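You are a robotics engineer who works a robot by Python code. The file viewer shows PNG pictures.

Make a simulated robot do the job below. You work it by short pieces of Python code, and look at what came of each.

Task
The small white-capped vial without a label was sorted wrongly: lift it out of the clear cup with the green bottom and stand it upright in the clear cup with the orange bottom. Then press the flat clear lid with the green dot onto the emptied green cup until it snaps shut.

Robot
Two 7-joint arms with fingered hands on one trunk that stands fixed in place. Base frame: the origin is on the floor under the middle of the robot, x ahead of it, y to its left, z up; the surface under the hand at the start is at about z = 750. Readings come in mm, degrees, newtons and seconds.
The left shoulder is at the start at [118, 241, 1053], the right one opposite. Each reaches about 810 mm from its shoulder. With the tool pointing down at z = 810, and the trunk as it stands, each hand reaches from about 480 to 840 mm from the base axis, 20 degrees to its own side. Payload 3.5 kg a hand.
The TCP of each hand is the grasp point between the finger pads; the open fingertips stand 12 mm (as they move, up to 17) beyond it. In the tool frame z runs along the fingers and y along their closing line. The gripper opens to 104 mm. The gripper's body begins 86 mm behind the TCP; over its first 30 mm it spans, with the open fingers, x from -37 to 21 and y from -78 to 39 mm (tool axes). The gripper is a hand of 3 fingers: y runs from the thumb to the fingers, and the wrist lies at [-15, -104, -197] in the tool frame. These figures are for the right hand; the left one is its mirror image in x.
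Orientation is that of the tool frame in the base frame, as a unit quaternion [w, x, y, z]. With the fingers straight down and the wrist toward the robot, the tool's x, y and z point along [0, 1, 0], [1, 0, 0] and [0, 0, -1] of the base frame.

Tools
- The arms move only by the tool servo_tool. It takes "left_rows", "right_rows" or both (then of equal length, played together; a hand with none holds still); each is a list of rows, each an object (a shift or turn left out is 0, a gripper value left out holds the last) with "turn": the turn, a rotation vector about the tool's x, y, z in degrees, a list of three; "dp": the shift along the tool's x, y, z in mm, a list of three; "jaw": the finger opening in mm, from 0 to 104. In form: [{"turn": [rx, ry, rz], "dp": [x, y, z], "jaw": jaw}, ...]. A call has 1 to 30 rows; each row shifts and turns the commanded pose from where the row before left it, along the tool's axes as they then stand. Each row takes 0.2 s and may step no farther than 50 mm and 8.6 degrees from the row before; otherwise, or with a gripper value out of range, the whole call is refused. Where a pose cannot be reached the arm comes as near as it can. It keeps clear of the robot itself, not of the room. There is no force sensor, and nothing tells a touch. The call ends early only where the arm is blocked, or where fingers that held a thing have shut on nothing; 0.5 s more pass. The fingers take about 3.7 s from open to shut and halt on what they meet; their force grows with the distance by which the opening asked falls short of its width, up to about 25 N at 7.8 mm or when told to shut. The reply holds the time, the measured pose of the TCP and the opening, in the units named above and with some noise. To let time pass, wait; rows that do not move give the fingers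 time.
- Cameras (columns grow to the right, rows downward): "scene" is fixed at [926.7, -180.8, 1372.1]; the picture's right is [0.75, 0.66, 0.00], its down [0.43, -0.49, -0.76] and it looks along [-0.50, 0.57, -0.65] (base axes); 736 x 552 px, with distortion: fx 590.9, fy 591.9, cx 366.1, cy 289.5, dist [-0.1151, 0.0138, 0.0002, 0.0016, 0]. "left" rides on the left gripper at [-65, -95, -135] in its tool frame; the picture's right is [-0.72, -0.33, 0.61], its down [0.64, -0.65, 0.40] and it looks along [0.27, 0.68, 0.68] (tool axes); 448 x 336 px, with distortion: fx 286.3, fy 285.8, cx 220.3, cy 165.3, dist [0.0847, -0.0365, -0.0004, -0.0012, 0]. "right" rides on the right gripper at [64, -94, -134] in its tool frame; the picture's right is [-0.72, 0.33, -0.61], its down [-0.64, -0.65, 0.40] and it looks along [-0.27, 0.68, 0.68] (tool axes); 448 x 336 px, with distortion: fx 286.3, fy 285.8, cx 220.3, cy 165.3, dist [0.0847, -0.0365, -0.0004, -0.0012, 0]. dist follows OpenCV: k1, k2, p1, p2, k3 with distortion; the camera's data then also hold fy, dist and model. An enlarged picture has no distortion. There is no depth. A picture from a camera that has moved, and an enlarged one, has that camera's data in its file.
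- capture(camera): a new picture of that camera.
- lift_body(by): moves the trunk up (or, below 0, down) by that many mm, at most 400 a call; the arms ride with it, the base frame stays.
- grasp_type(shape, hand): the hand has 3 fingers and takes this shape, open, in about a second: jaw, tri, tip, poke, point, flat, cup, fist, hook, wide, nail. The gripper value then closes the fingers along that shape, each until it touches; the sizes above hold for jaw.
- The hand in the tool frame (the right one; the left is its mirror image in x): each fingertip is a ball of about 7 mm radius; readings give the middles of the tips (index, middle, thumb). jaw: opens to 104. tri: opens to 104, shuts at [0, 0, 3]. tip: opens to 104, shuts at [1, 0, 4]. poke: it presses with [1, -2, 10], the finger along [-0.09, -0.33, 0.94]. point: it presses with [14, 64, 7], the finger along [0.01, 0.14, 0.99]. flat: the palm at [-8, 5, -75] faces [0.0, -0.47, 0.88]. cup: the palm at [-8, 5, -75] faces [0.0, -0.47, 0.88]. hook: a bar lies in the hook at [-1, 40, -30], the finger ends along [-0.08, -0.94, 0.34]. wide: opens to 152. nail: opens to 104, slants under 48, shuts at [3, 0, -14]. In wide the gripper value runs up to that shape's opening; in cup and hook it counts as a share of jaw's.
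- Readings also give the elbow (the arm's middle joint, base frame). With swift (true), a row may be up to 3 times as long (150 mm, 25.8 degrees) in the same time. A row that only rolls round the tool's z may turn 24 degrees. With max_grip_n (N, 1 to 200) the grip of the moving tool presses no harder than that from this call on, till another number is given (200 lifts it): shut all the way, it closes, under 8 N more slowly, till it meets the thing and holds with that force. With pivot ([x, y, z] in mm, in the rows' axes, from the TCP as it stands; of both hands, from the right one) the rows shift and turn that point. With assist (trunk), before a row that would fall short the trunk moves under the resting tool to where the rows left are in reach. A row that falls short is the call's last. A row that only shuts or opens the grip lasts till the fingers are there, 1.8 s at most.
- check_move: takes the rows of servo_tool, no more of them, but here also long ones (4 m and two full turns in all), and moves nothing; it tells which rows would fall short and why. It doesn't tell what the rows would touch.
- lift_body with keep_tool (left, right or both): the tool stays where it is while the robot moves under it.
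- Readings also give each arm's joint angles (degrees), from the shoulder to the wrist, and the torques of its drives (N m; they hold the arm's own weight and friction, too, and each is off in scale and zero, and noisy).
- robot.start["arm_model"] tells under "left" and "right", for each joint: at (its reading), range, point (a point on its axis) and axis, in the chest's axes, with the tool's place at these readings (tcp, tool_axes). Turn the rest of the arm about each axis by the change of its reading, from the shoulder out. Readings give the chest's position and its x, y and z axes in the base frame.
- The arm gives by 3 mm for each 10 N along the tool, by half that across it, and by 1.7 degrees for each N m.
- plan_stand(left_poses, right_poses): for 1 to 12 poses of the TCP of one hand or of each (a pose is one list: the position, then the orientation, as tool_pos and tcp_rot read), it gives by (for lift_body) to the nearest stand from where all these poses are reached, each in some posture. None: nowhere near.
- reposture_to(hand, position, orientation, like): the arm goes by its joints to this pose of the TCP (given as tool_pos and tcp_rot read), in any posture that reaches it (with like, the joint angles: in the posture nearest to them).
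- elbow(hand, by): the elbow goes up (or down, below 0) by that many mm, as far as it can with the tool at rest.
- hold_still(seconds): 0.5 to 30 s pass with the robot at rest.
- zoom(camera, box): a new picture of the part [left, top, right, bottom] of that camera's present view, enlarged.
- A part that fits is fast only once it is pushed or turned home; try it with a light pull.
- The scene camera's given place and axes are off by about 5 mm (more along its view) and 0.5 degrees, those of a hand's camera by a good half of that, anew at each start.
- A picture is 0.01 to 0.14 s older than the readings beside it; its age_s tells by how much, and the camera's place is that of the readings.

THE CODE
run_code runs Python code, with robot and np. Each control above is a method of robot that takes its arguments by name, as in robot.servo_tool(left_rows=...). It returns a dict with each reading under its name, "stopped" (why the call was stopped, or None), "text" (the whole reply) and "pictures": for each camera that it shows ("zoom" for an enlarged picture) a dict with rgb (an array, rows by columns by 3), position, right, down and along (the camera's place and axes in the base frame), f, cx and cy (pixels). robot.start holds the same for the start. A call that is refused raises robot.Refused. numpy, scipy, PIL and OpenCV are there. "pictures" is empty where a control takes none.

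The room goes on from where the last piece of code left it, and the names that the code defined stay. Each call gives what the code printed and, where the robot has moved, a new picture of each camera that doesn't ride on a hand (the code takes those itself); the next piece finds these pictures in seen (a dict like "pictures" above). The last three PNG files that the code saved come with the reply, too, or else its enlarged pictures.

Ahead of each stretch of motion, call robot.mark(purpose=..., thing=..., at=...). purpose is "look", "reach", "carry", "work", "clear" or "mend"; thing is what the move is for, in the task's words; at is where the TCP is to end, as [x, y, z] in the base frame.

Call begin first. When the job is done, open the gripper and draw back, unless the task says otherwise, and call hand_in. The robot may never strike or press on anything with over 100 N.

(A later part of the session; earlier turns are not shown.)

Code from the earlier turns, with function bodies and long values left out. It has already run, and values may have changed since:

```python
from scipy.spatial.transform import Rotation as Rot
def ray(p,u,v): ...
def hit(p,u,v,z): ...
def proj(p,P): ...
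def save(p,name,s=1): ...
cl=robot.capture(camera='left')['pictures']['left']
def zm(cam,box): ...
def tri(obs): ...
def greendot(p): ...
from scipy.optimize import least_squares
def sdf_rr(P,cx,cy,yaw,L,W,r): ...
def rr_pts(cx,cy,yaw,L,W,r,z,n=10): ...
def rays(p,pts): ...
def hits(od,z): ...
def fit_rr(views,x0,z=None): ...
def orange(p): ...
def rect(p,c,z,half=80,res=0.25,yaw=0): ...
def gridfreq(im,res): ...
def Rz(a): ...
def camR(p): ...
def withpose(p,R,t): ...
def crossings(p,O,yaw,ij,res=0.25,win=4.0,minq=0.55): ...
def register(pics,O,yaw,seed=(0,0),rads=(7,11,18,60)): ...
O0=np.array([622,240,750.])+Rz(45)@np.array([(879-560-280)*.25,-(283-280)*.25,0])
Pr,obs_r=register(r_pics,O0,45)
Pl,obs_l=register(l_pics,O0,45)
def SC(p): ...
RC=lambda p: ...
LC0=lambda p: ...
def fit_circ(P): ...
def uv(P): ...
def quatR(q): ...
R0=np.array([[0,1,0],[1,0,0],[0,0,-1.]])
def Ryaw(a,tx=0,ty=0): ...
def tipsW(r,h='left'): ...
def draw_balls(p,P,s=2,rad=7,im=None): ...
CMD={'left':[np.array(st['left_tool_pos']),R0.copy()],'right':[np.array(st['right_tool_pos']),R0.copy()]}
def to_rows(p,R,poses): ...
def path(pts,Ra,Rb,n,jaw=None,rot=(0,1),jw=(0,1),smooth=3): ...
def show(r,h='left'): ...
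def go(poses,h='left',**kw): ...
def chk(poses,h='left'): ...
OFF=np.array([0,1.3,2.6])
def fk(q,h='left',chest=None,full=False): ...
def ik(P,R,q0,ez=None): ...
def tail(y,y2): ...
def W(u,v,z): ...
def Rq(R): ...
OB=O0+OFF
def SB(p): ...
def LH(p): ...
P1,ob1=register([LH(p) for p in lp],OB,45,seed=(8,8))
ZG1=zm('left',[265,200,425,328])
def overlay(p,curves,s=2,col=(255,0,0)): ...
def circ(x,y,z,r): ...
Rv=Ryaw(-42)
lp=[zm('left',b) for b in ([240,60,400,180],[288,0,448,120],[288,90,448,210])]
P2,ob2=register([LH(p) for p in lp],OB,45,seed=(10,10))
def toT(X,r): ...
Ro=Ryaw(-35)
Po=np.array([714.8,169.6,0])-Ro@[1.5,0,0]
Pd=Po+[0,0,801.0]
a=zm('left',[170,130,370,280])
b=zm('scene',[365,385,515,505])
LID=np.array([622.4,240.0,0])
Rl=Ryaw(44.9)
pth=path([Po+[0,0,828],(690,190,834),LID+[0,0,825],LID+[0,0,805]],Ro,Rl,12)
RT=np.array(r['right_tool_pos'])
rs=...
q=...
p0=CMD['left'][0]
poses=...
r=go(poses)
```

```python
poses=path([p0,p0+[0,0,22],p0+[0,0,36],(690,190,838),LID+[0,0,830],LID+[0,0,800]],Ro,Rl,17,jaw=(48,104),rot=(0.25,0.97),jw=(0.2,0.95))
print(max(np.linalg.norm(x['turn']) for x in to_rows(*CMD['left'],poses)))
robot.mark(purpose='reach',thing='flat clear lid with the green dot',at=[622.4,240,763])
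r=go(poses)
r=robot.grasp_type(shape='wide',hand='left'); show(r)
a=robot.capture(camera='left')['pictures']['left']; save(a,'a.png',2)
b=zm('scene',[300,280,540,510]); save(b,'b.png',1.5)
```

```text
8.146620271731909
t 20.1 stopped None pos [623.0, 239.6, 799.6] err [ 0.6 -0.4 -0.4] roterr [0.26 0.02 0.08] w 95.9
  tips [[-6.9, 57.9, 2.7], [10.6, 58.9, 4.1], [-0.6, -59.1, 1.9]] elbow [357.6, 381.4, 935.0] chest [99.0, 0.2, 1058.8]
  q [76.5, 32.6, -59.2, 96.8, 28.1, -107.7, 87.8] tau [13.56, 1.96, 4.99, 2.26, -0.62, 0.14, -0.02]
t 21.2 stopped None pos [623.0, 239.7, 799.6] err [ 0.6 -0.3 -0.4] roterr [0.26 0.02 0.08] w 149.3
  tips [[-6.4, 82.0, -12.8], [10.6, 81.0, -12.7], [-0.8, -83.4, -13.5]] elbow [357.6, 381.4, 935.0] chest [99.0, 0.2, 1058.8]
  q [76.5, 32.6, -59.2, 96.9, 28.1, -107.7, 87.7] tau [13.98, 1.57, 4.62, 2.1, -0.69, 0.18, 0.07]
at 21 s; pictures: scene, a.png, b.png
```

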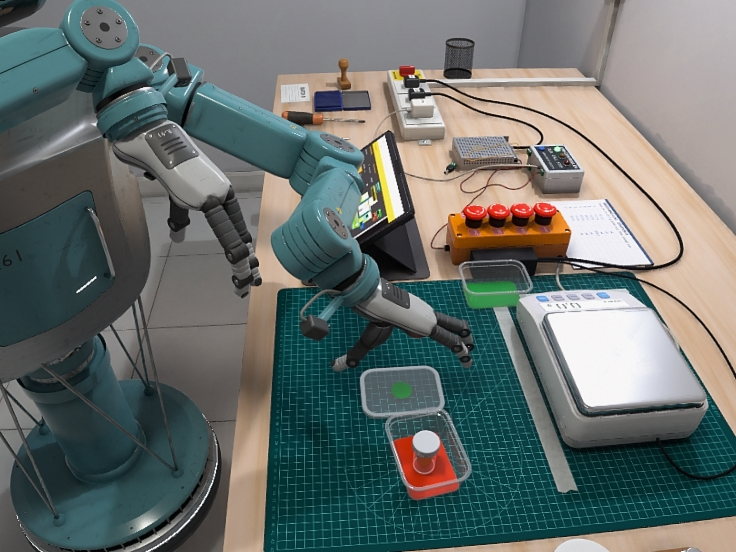

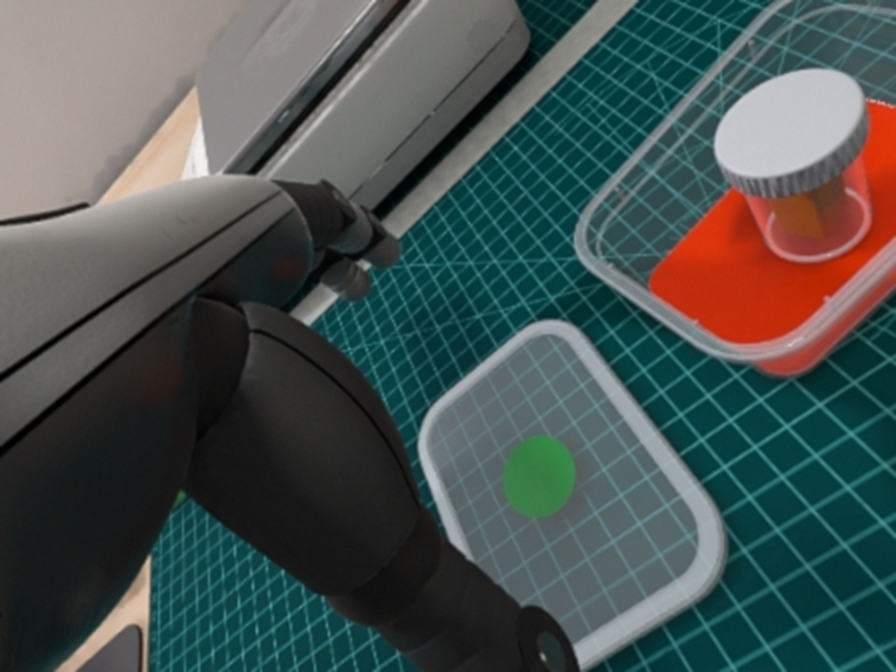

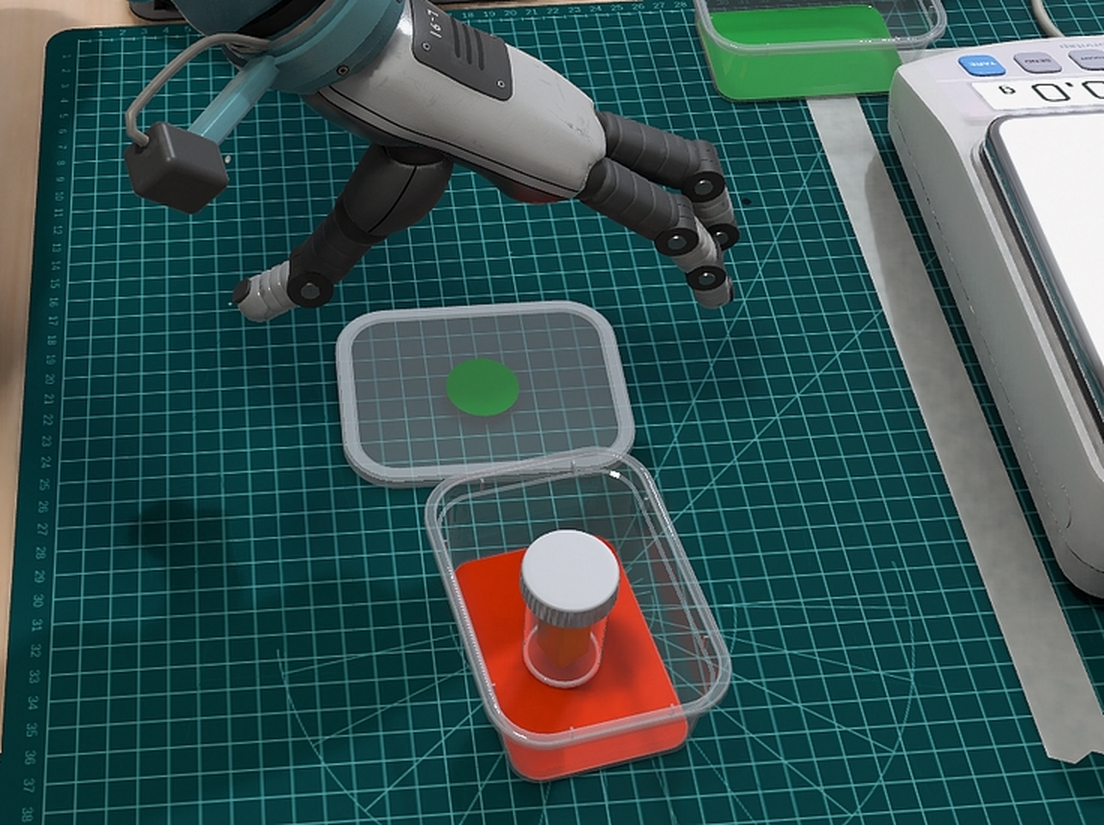

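```python
lp3=[zm('left',b) for b in ([150,60,300,172],[298,170,448,282],[298,224,448,336],[220,0,370,112],[70,230,210,336])]
P3,ob3=register([LH(p) for p in lp3],OB,45,seed=(0,-3))
pairs=[(cl,(Pl[0],Pl[1]+OFF)),(ZG1,P1),(lp[0],P2),(lp3[0],P3)]
def fhe(x):
    out=[]
    for p,(Rm,tm) in pairs:
        R=camR(p); Rc=R@Rot.from_rotvec(x[:3],degrees=True).as_matrix(); tc=p['position']+R@x[3:6]
        out+=[4*Rot.from_matrix(Rc@Rm.T).as_rotvec(degrees=True),tc-(tm+[x[6],x[7],0])]
    return np.concatenate(out)
s=least_squares(fhe,np.zeros(8)); print(np.round(s.x,2)); print(np.round(s.fun.reshape(-1,6),1))
ZL3=zm('left',[200,150,380,336]); ZLs2=zm('scene',[342,346,462,436])
X,e=tri([(withpose(ZL3,*P3),*greendot(ZL3)[0]),(SB(ZLs2),*greendot(ZLs2)[0])]); print('dot',X,e)
save(overlay(withpose(ZL3,*P3),[rr_pts(X[0],X[1],44.9,108.7,82.7,19,756.4),rr_pts(X[0],X[1],44.9,108.7,82.7,19,752.6)],3),'a.png')
```

```text
n 248 med res 0.088 x [-0.06  0.04 -0.03  0.81  0.03  0.58]
[ 0.14  0.26 -0.36 -3.61  1.5   3.99 -0.83 -1.  ]
[[-0.2  0.1 -0.1  0.1  0.3 -0.1]
 [ 0.2 -0.1  0.1 -0.1 -0.3  0.8]
 [ 0.1  0.1  0.   0.   0.1  0. ]
 [ 0.1 -0.2 -0.   0.  -0.1 -0.7]]
dot [622.44327264 240.61552298 756.07611787] [array([0. , 0.2, 0.1]), array([-0. , -0.2, -0.1])]
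at 21 s; pictures: a.png
```

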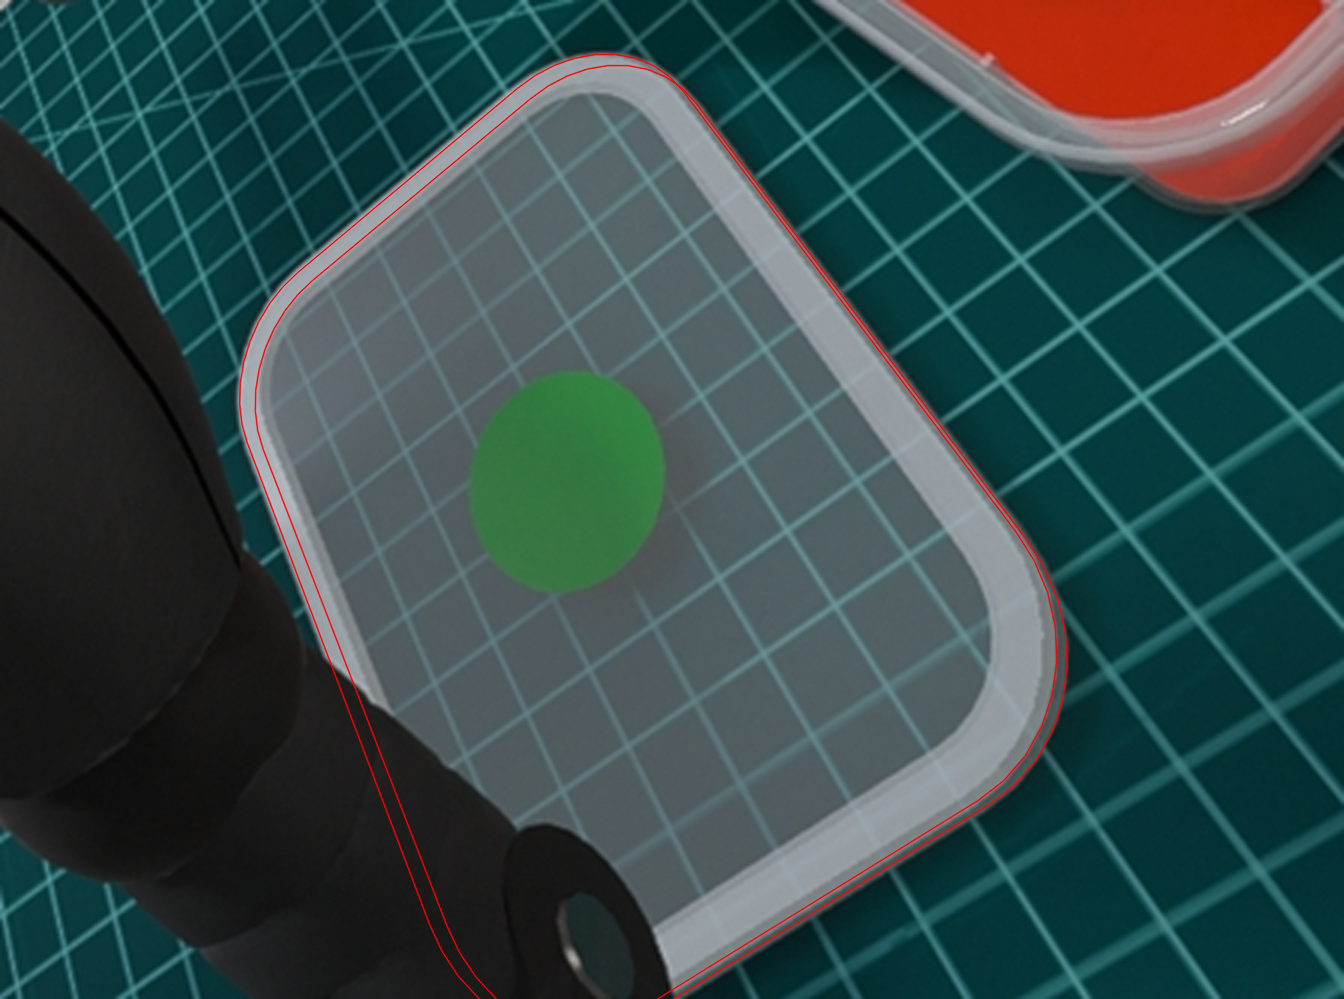

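```python
OFF=OFF+[s.x[6],s.x[7],0]; OB=O0+OFF
HE=[Rot.from_rotvec(s.x[:3],degrees=True).as_matrix(),s.x[3:6].copy()]
LID=np.array([621.6,239.6,0]); CUP=np.array([609.2,489.3,0])
Pl_=LID-Rl@[1.0,-0.5,0]
r=go(path([CMD['left'][0],Pl_+[0,0,771]],Rl,Rl,7,jaw=(150,118),jw=(0,0.85)))
a=zm('left',[150,110,380,336]); save(draw_balls(LH(a),tipsW(r),2.5),'a.png')
b=zm('scene',[335,335,470,435]); save(draw_balls(SB(b),tipsW(r),1.8),'b.png')
c=zm('right',[0,60,150,190]); save(c,'c.png',2)
```

```text
t 23.1 stopped None pos [621.8, 239.3, 771.4] err [-0.9  0.1  0.4] roterr [0.26 0.02 0.08] w 121.7
  tips [[-6.8, 65.0, -1.0], [11.1, 68.2, -1.5], [0.0, -67.4, -2.9]] elbow [352.1, 380.6, 919.3] chest [99.0, 0.2, 1058.8]
  q [73.5, 32.4, -60.2, 95.5, 25.8, -104.4, 88.7] tau [13.1, 2.14, 4.5, 2.19, -0.65, 0.17, 0.05]
at 23 s; pictures: scene, a.png, b.png, c.png
```

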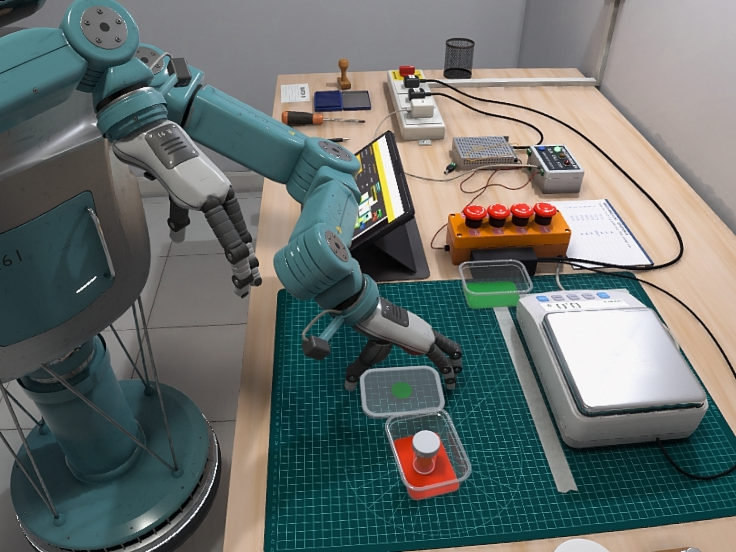

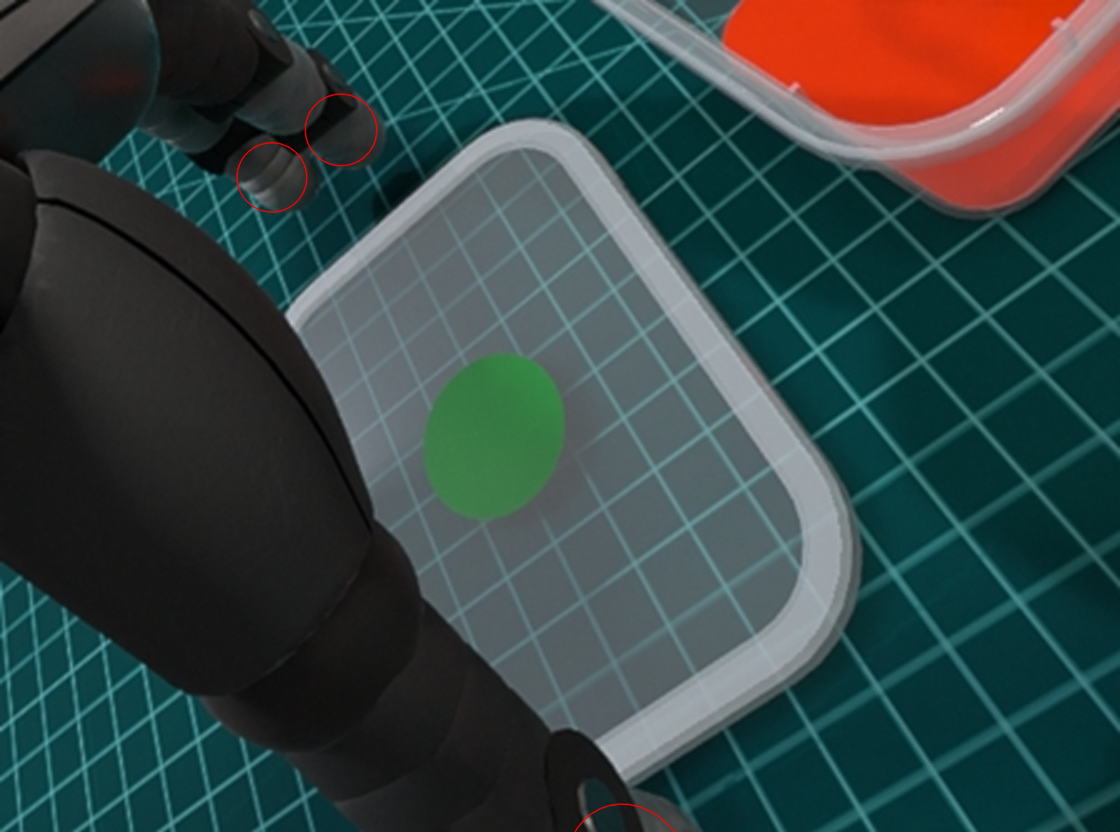

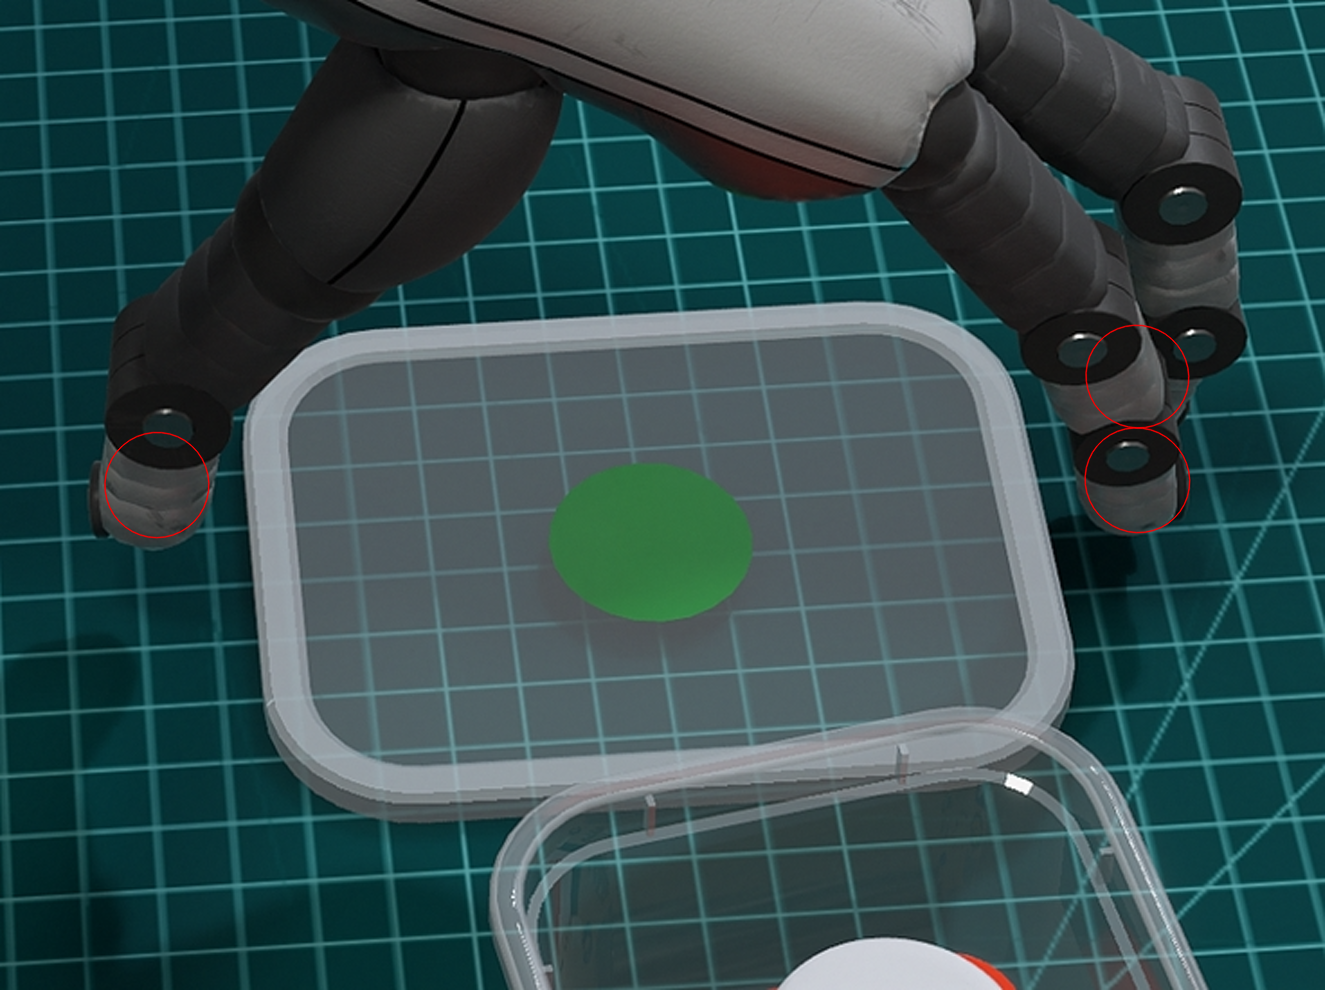

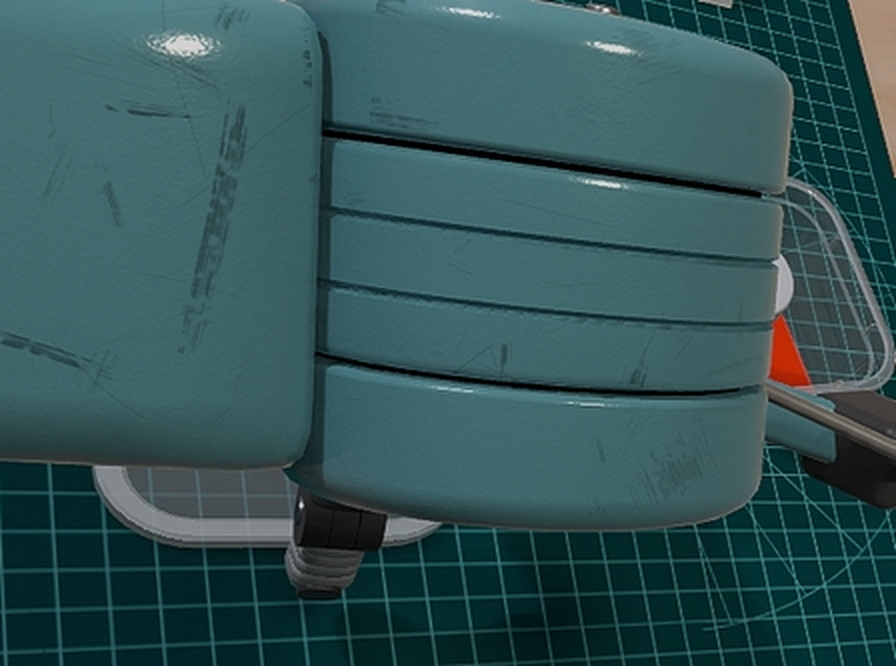

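```python
Rg=Ryaw(44.9,-0.35,3.5)
Pl_=LID-Rl@[1.0,-0.7,0]
r=go(path([CMD['left'][0],Pl_+[0,0,760.8]],Rl,Rg,6,jaw=(118,110),jw=(0,0.3),rot=(0,0.6)))
def lidviews(r):
    a=zm('left',[150,110,380,336]); save(a,'a.png',2.5)
    b=zm('scene',[335,335,470,435]); save(b,'b.png',1.8)
    c=zm('left',[170,110,250,170]); d=zm('right',[30,140,90,185]); 
    save(np.hstack([c['rgb'][:330],d['rgb'][:330]]),'c.png',1.8); return a,b,c,d
a,b,c,d=lidviews(r); print(np.round(tipsW(r),1), np.round((tipsW(r)-LID)@Rz(44.9),1))
```

```text
t 24.8 stopped None pos [623.5, 239.4, 761.3] err [0.7 0.  0.5] roterr [-0.1  -0.09  0.07] w 112.0
  tips [[-4.9, 61.4, 1.0], [11.2, 62.1, 1.7], [0.1, -62.5, 0.8]] elbow [354.6, 371.3, 921.6] chest [99.0, 0.2, 1058.8]
  q [74.1, 30.5, -62.0, 92.4, 24.7, -105.5, 87.3] tau [13.6, 1.66, 4.78, 2.23, -0.73, 0.18, 0.06]
[[670.5 279.2 760.5]
 [659.6 291.2 760.7]
 [579.1 195.5 760. ]] [[ 62.6  -6.4 760.5]
 [ 63.3   9.7 760.7]
 [-61.3  -1.2 760. ]]
at 25 s; pictures: scene, a.png, b.png, c.png
```

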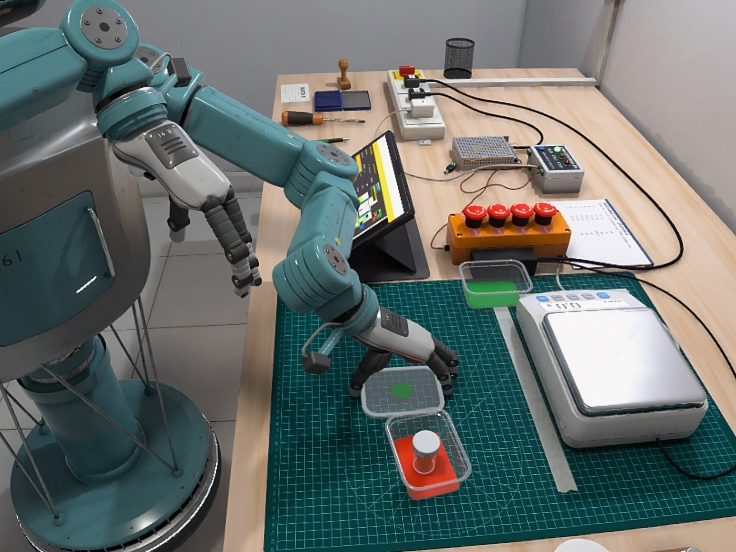

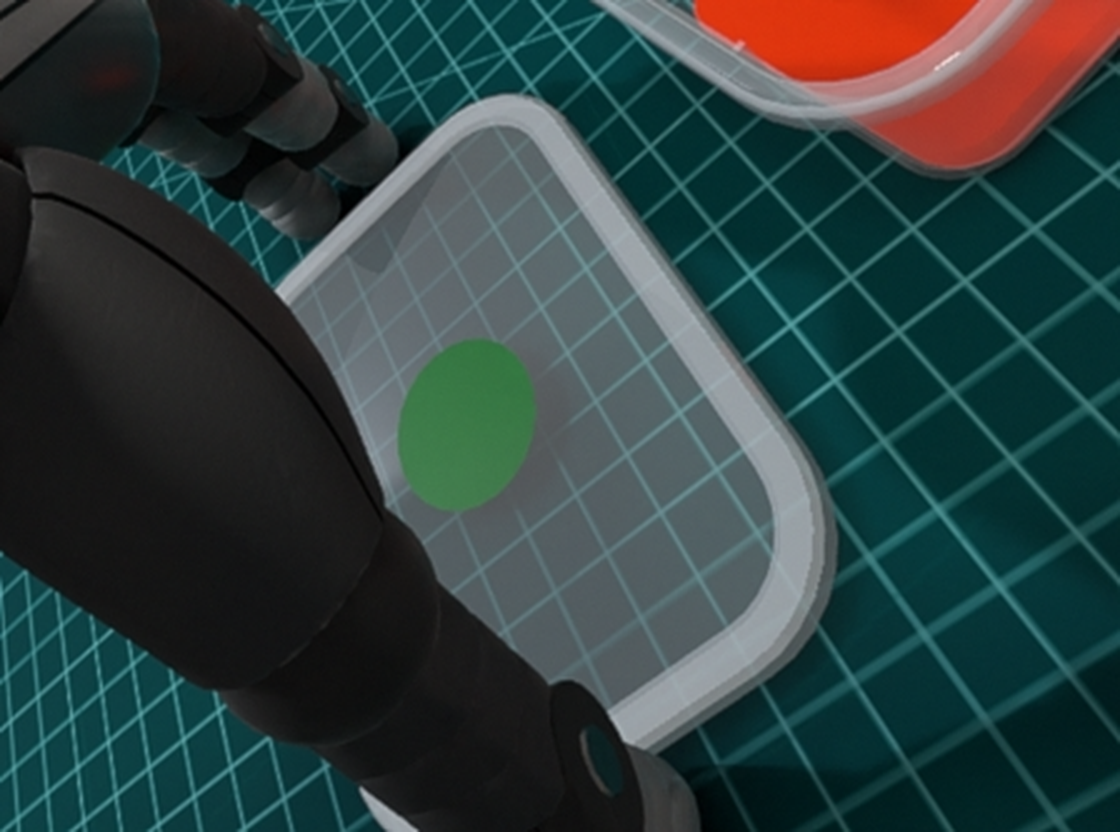

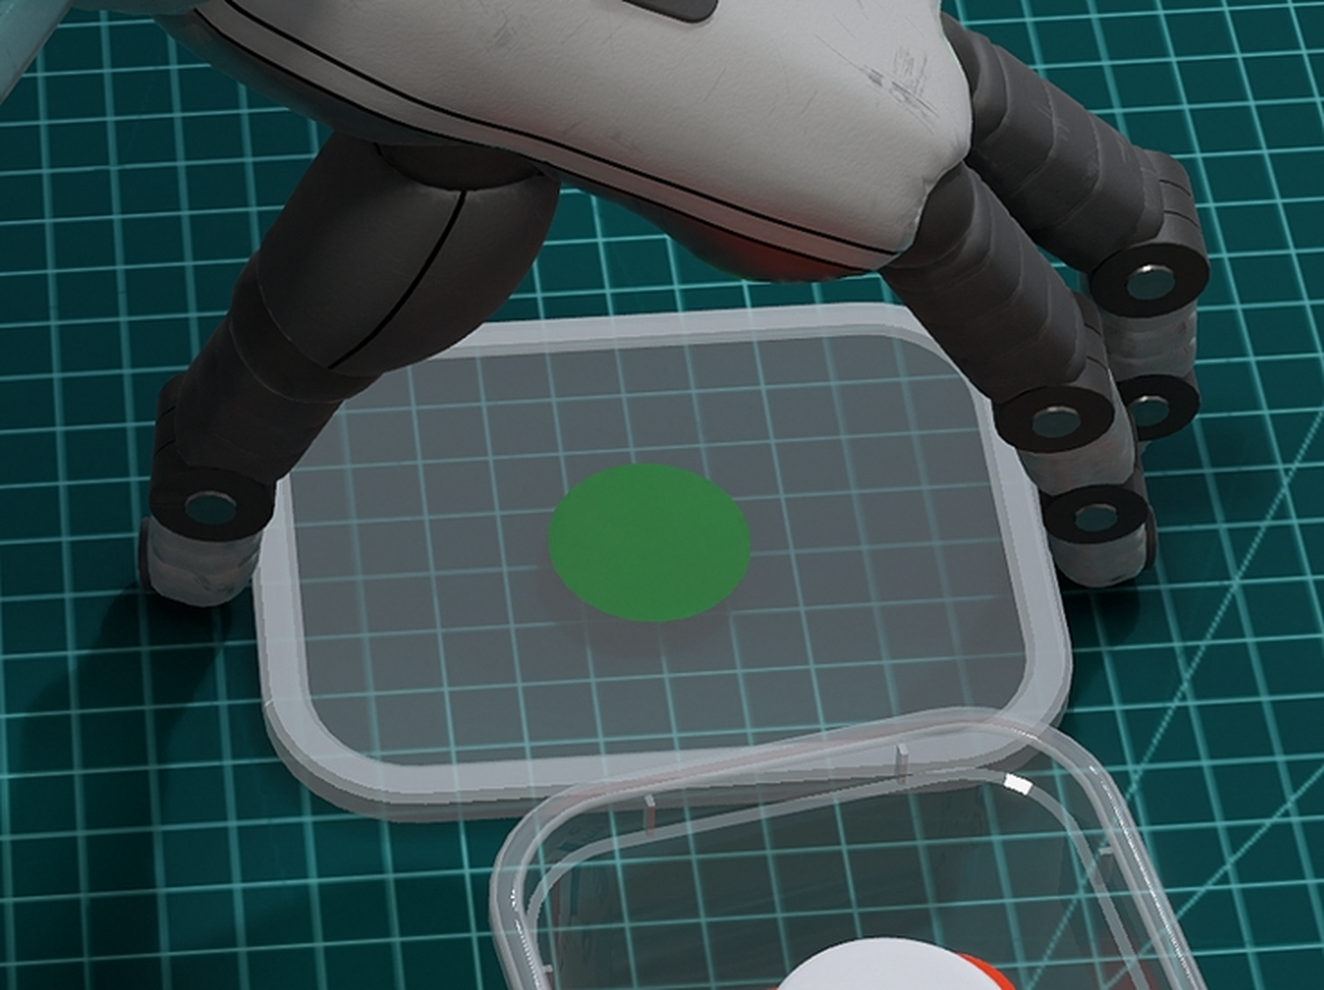

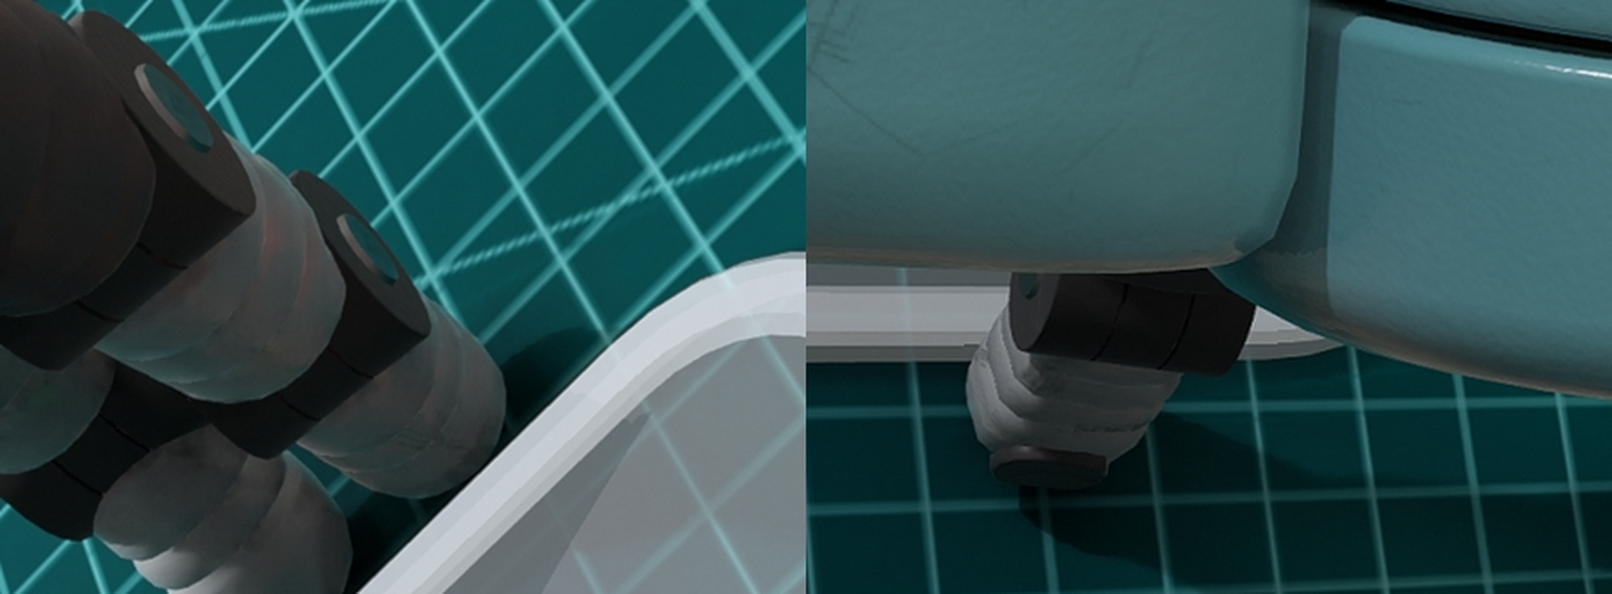

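```python
RB=lambda p: withpose(p,Pr[0],Pr[1]+OFF)
lp4=[zm('left',bb) for bb in ([150,60,300,172],[298,150,448,262],[298,224,448,336],[220,0,370,112],[70,230,210,336])]
P4,ob4=register([LH(p) for p in lp4],OB,45,seed=(0,-3))
print('index',tri([(SB(b),1101/1.8,537/1.8),(withpose(c,*P4),420/1.8,412/1.8)]))
print('thumb',tri([(SB(b),200/1.8,552/1.8),(RB(d),(1058-806)/1.8,390/1.8)]))
save(draw_balls(SB(b),tipsW(r),1.8),'a.png'); save(draw_balls(withpose(c,*P4),tipsW(r)[:2],2),'b.png'); save(draw_balls(RB(d),tipsW(r)[2:],2),'c.png')
```

```text
n 162 med res 0.138 x [-0.05 -0.11  0.03 -0.26  0.06  0.31]
index (array([669.60723488, 278.24120205, 759.24269931]), [array([ 0.1, -0.1, -0.1]), array([-0.1,  0.1,  0.1])])
thumb (array([578.38935667, 195.59053639, 760.55714172]), [array([0. , 0.1, 0. ]), array([-0. , -0.1, -0. ])])
at 25 s; pictures: a.png, b.png, c.png
```

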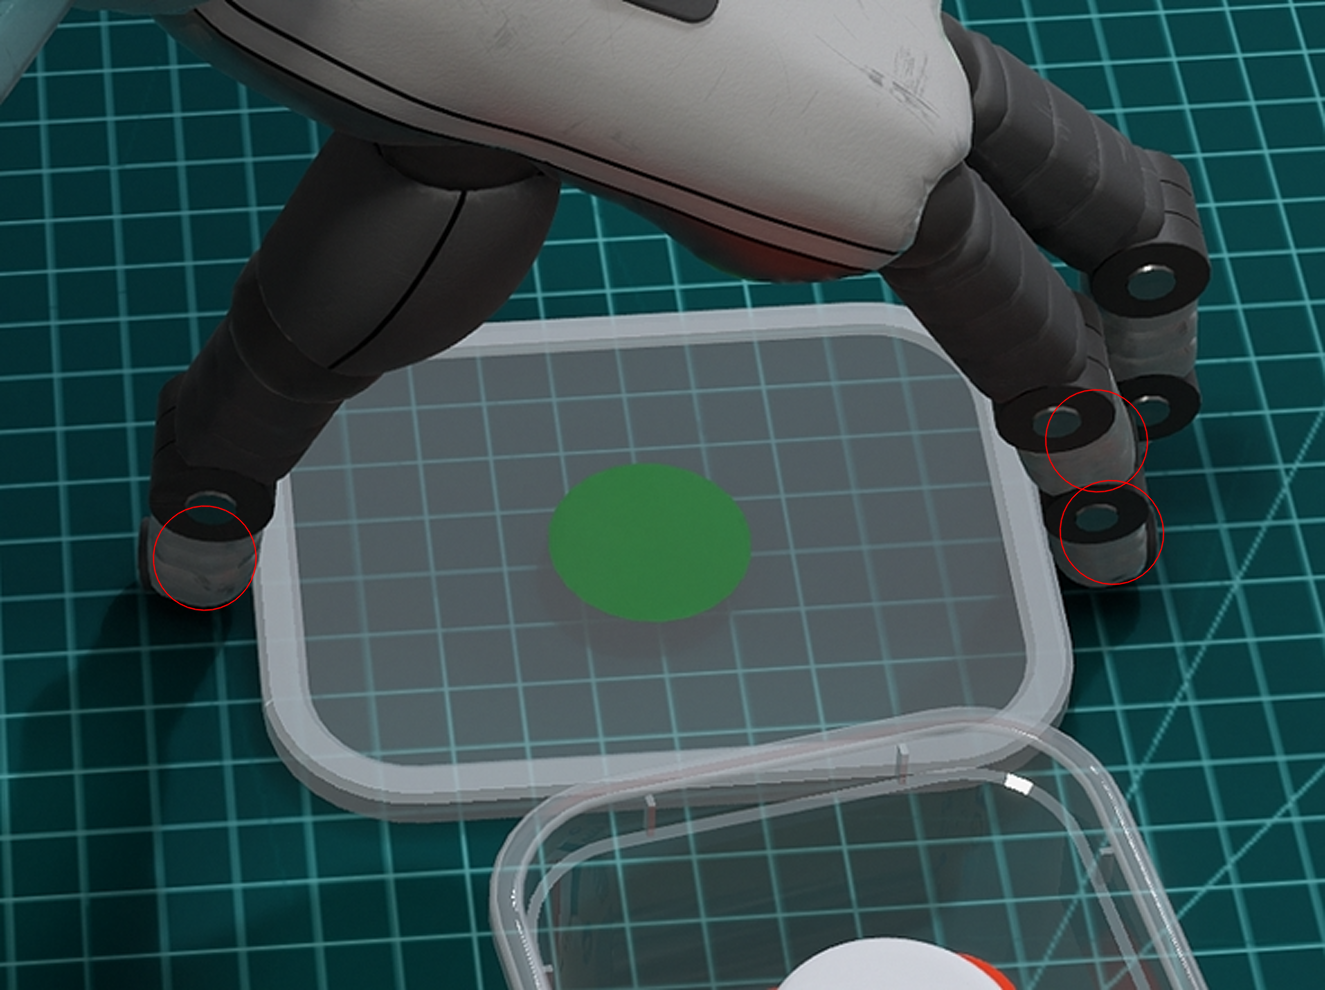

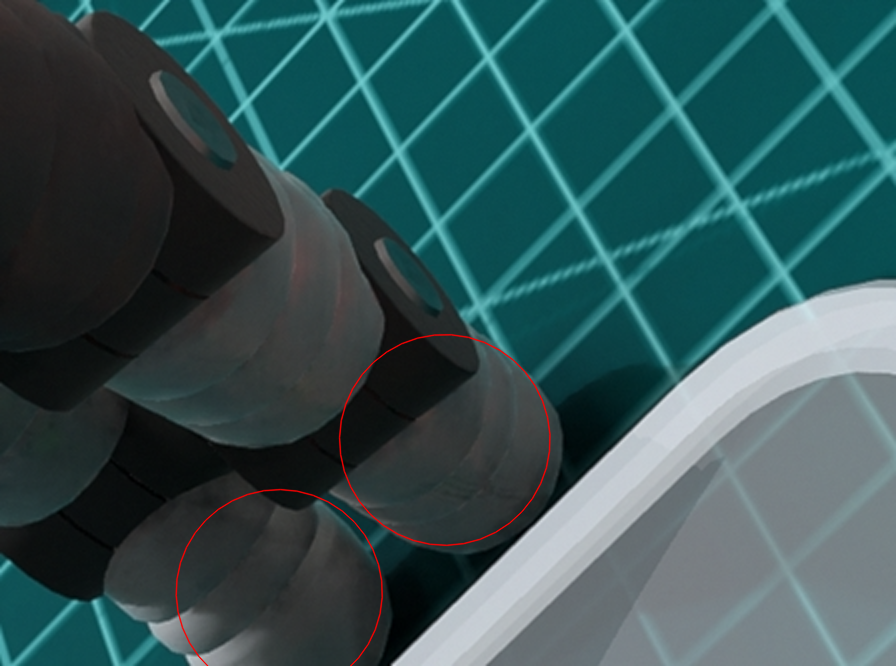

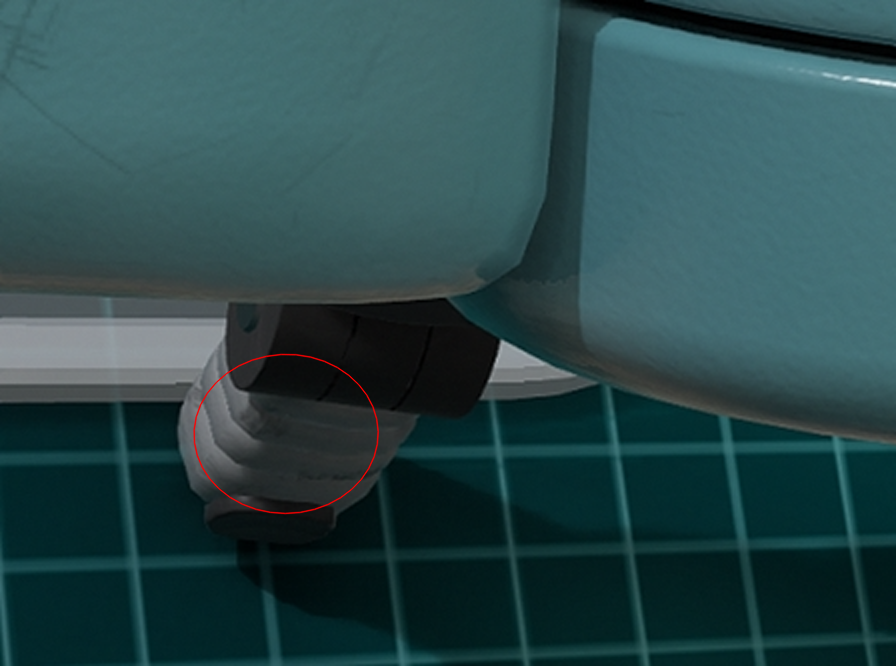

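```python
Pg=Pl_+[0,0,759.6]
r=go([(Pg,Rg,None),(Pg,Rg,0)],max_grip_n=6)
a0=zm('left',[150,110,380,336]); b0=zm('scene',[335,335,470,435]); r_grip=r
robot.mark(purpose='carry',thing='flat clear lid with the green dot',at=[610,489,797])
r=go([(Pg+[0,0,z],Rg) for z in (2,6,13,21,27,30)])
a,b,c,d=lidviews(r)
X,e=tri([(LH(a),*greendot(a)[0]),(SB(b),*greendot(b)[0])]); print('dot',X,e,toT(X,r))
```

```text
t 26.5 stopped None pos [624.3, 239.7, 762.0] err [1.5 0.3 2.4] roterr [-0.25 -0.15  0.07] w 104.9
  tips [[-5.8, 58.5, 3.0], [10.5, 59.0, 3.2], [0.0, -60.1, 0.5]] elbow [355.9, 372.3, 922.0] chest [98.7, 0.1, 1058.9]
  q [74.2, 30.4, -62.0, 92.3, 24.6, -105.5, 87.3] tau [11.87, 1.11, 3.41, 1.53, -0.07, 0.17, -0.03]
time: 27.9
left_tool_pos: [622.0, 237.4, 788.9]
left_tcp_rot: [-0.025, 0.384, 0.923, 0.015]
left_width: 84.5
left_shape: wide
left_fingertips: [[-5.6, 47.0, 3.9], [11.9, 49.1, 3.9], [-0.2, -49.4, 3.1]]
left_joint angles: [76.3, 30.3, -60.3, 94.0, 26.0, -109.0, 86.0]
left_joint torques: [14.07, 0.71, 4.97, 2.41, -0.64, 0.05, 0.03]
left_elbow: [362.0, 372.2, 929.5]
right_tool_pos: [494.0, 76.7, 1013.1]
right_tcp_rot: [0.0, 0.707, 0.707, -0.001]
right_width: 103.8
right_shape: jaw
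right_fingertips: [[6.1, 58.7, 3.1], [-10.8, 58.1, 4.8], [0.4, -58.4, 2.2]]
right_joint angles: [130.8, 0.8, -84.7, 94.5, -101.8, 95.9, -87.5]
right_joint torques: [11.88, 3.14, 6.38, -2.37, -0.68, 0.09, 0.03]
right_elbow: [392.1, -215.5, 1182.7]
left joints allow a turn about the tool's z of: [160.0, -80.0]
trunk travel left (down, up): [-152.0, 602.0]
chest position: [99.0, 0.2, 1058.8]
chest axes: [[0.9615, 0.0, -0.275], [0.0, 1.0, 0.0], [0.275, 0.0, 0.9615]]
stopped in row 6 (left hand): the held thing left the tool; the commanded pose is now the measured one
t 27.9 stopped stopped in row 6 (left hand): the held thing left the tool; the commanded pose is now the measured one pos [622.0, 237.4, 788.9] err [0. 0. 0.] roterr [0. 0. 0.] w 84.5
  tips [[-5.6, 47.0, 3.9], [11.9, 49.1, 3.9], [-0.2, -49.4, 3.1]] elbow [362.0, 372.2, 929.5] chest [99.0, 0.2, 1058.8]
  q [76.3, 30.3, -60.3, 94.0, 26.0, -109.0, 86.0] tau [14.07, 0.71, 4.97, 2.41, -0.64, 0.05, 0.03]
dot [619.69404825 239.57423427 755.02692475] [array([ 0., -0., -0.]), array([-0.,  0.,  0.])] [ 1.2 -0.4 34. ]
at 31 s; pictures: scene, a.png, b.png, c.png
```

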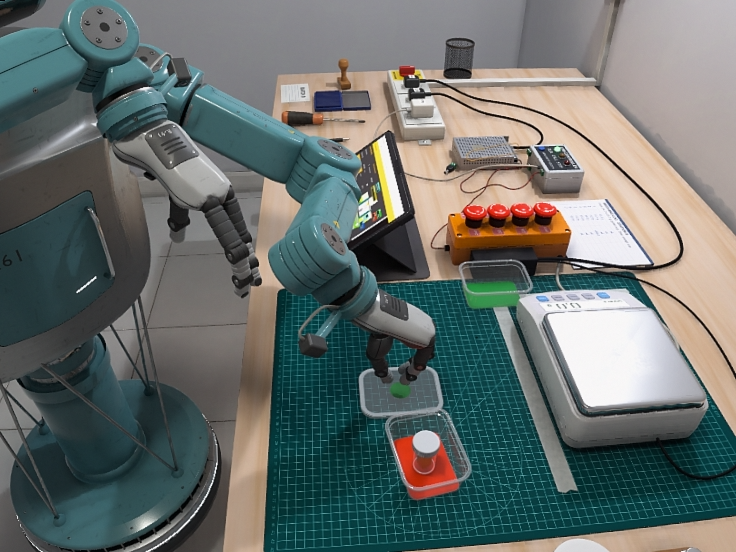

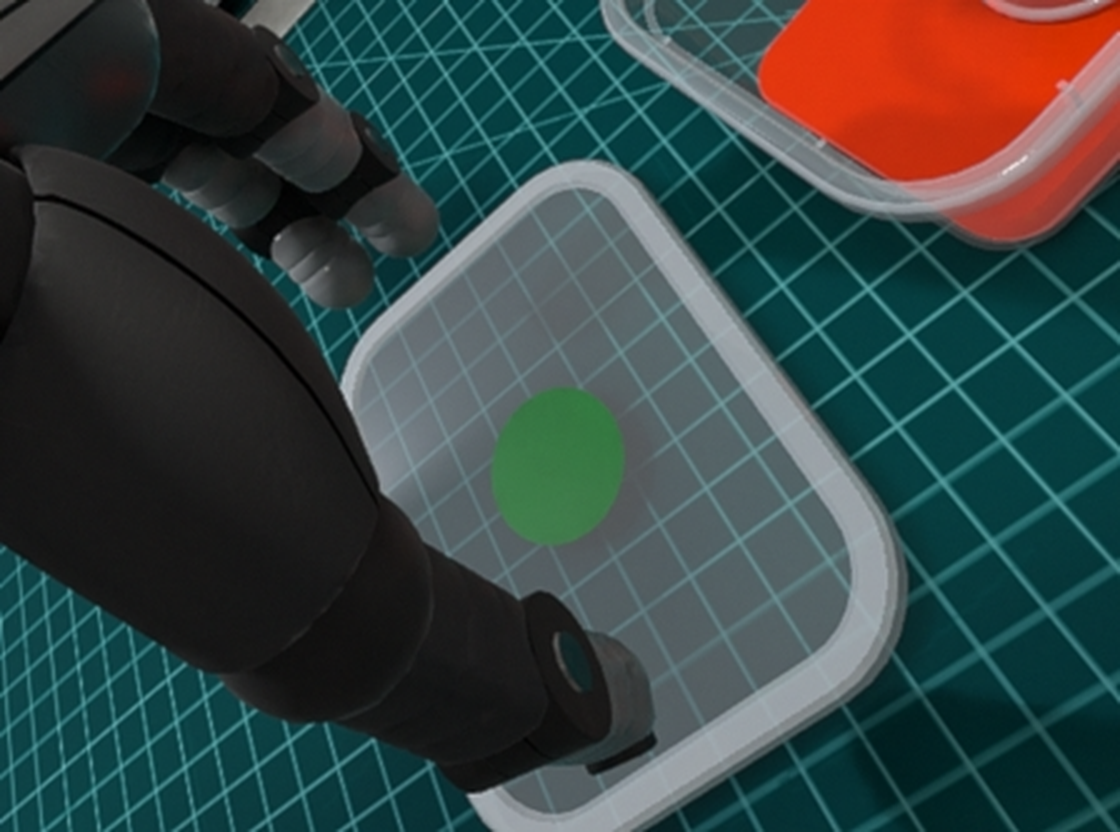

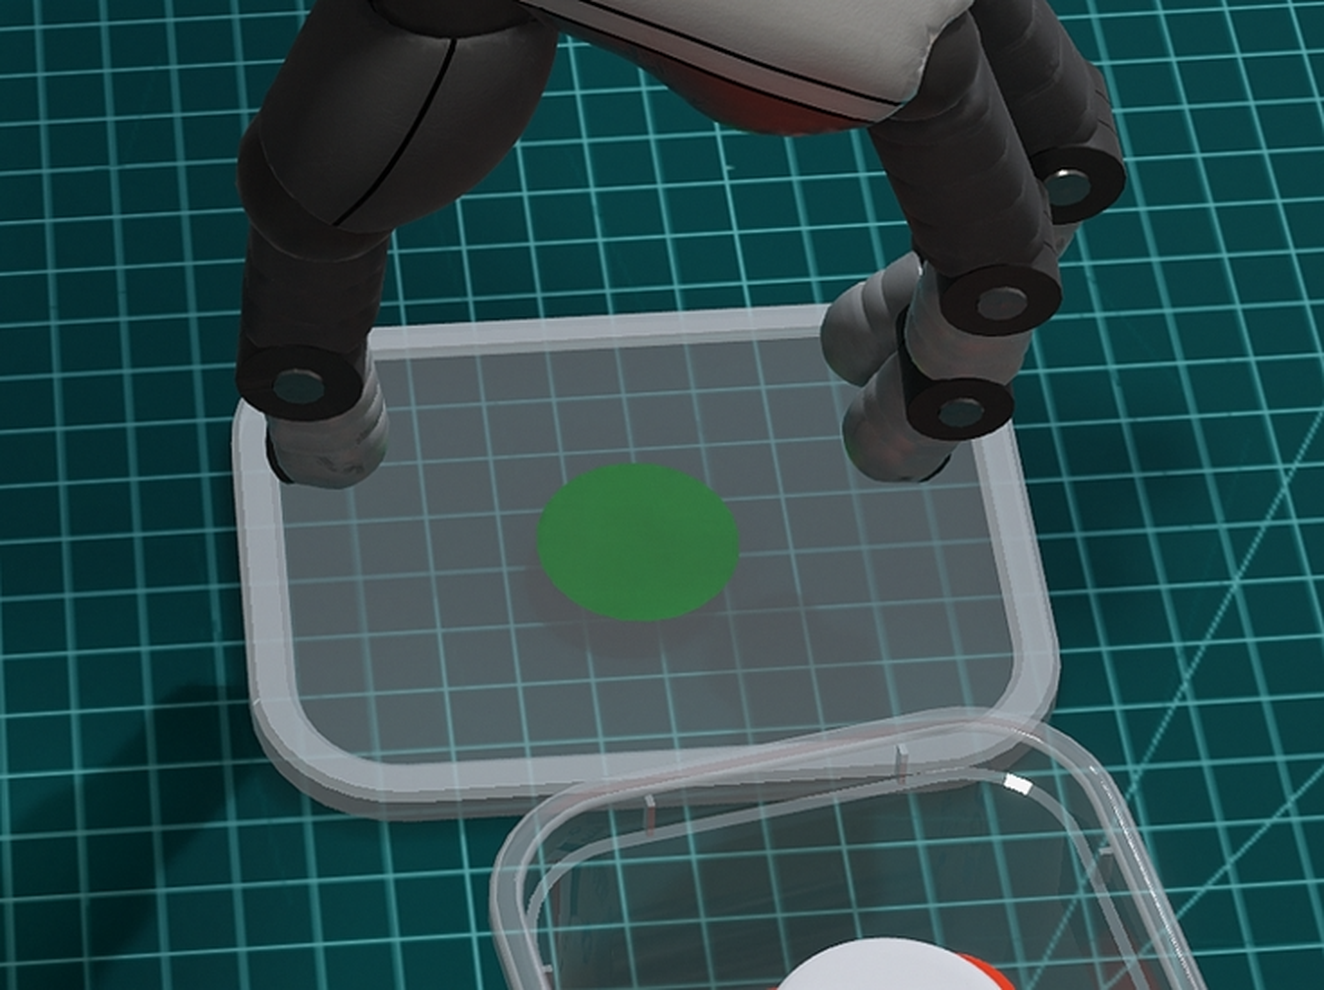

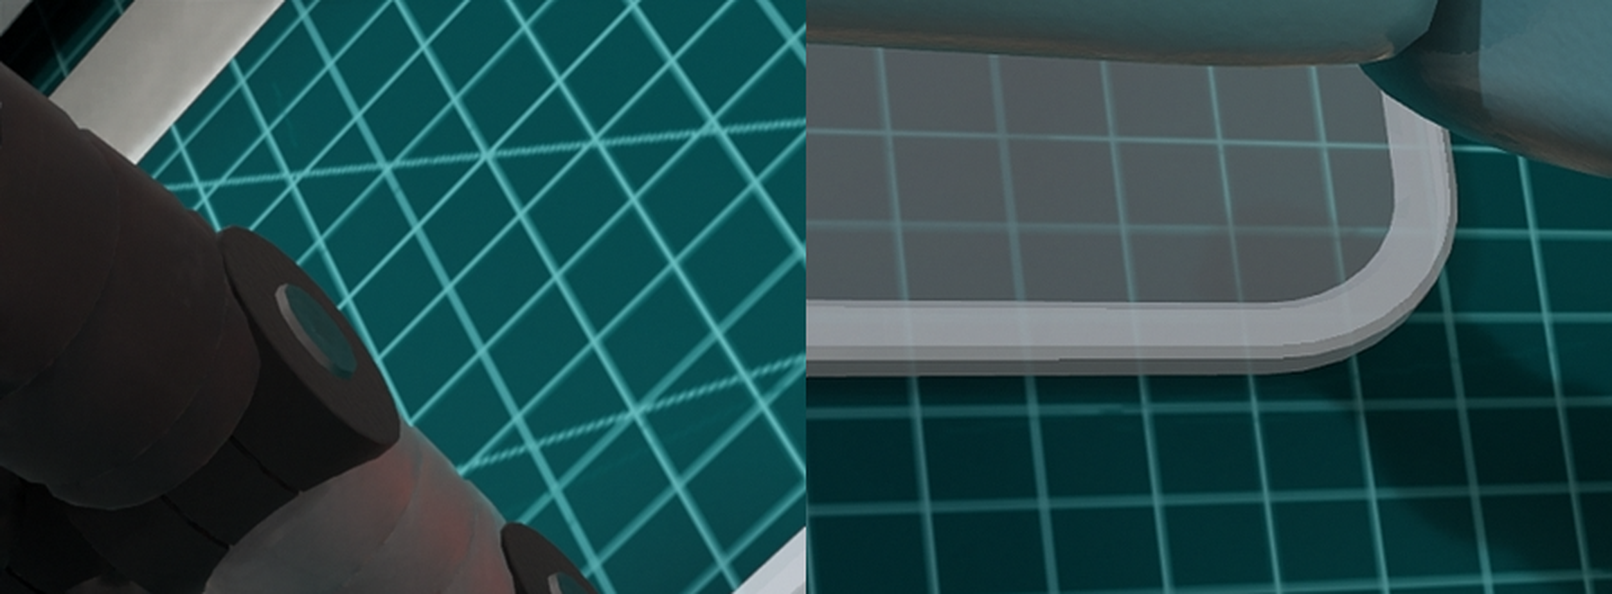

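```python
def gam(im,g=0.6): return (255*(im/255.)**g).astype(np.uint8)
save(gam(a0['rgb']),'a.png',3); save(gam(b0['rgb']),'b.png',2)
print(np.round((tipsW(r_grip)-LID)@Rz(44.9),1))
print('dot at grip',hit(SB(b0),*greendot(b0)[0],756.4),'now',hit(SB(b),*greendot(b)[0],756.4))
e1=zm('left',[280,235,355,310]); save(gam(e1['rgb'],0.8),'c.png',2.5)
```

```text
[[ 60.5  -7.5 759.3]
 [ 61.    8.7 760. ]
 [-58.1  -1.7 760.9]]
dot at grip [621.27637293 239.11579786 756.4       ] now [620.38961737 238.57335707 756.4       ]
at 31 s; pictures: a.png, b.png, c.png
```

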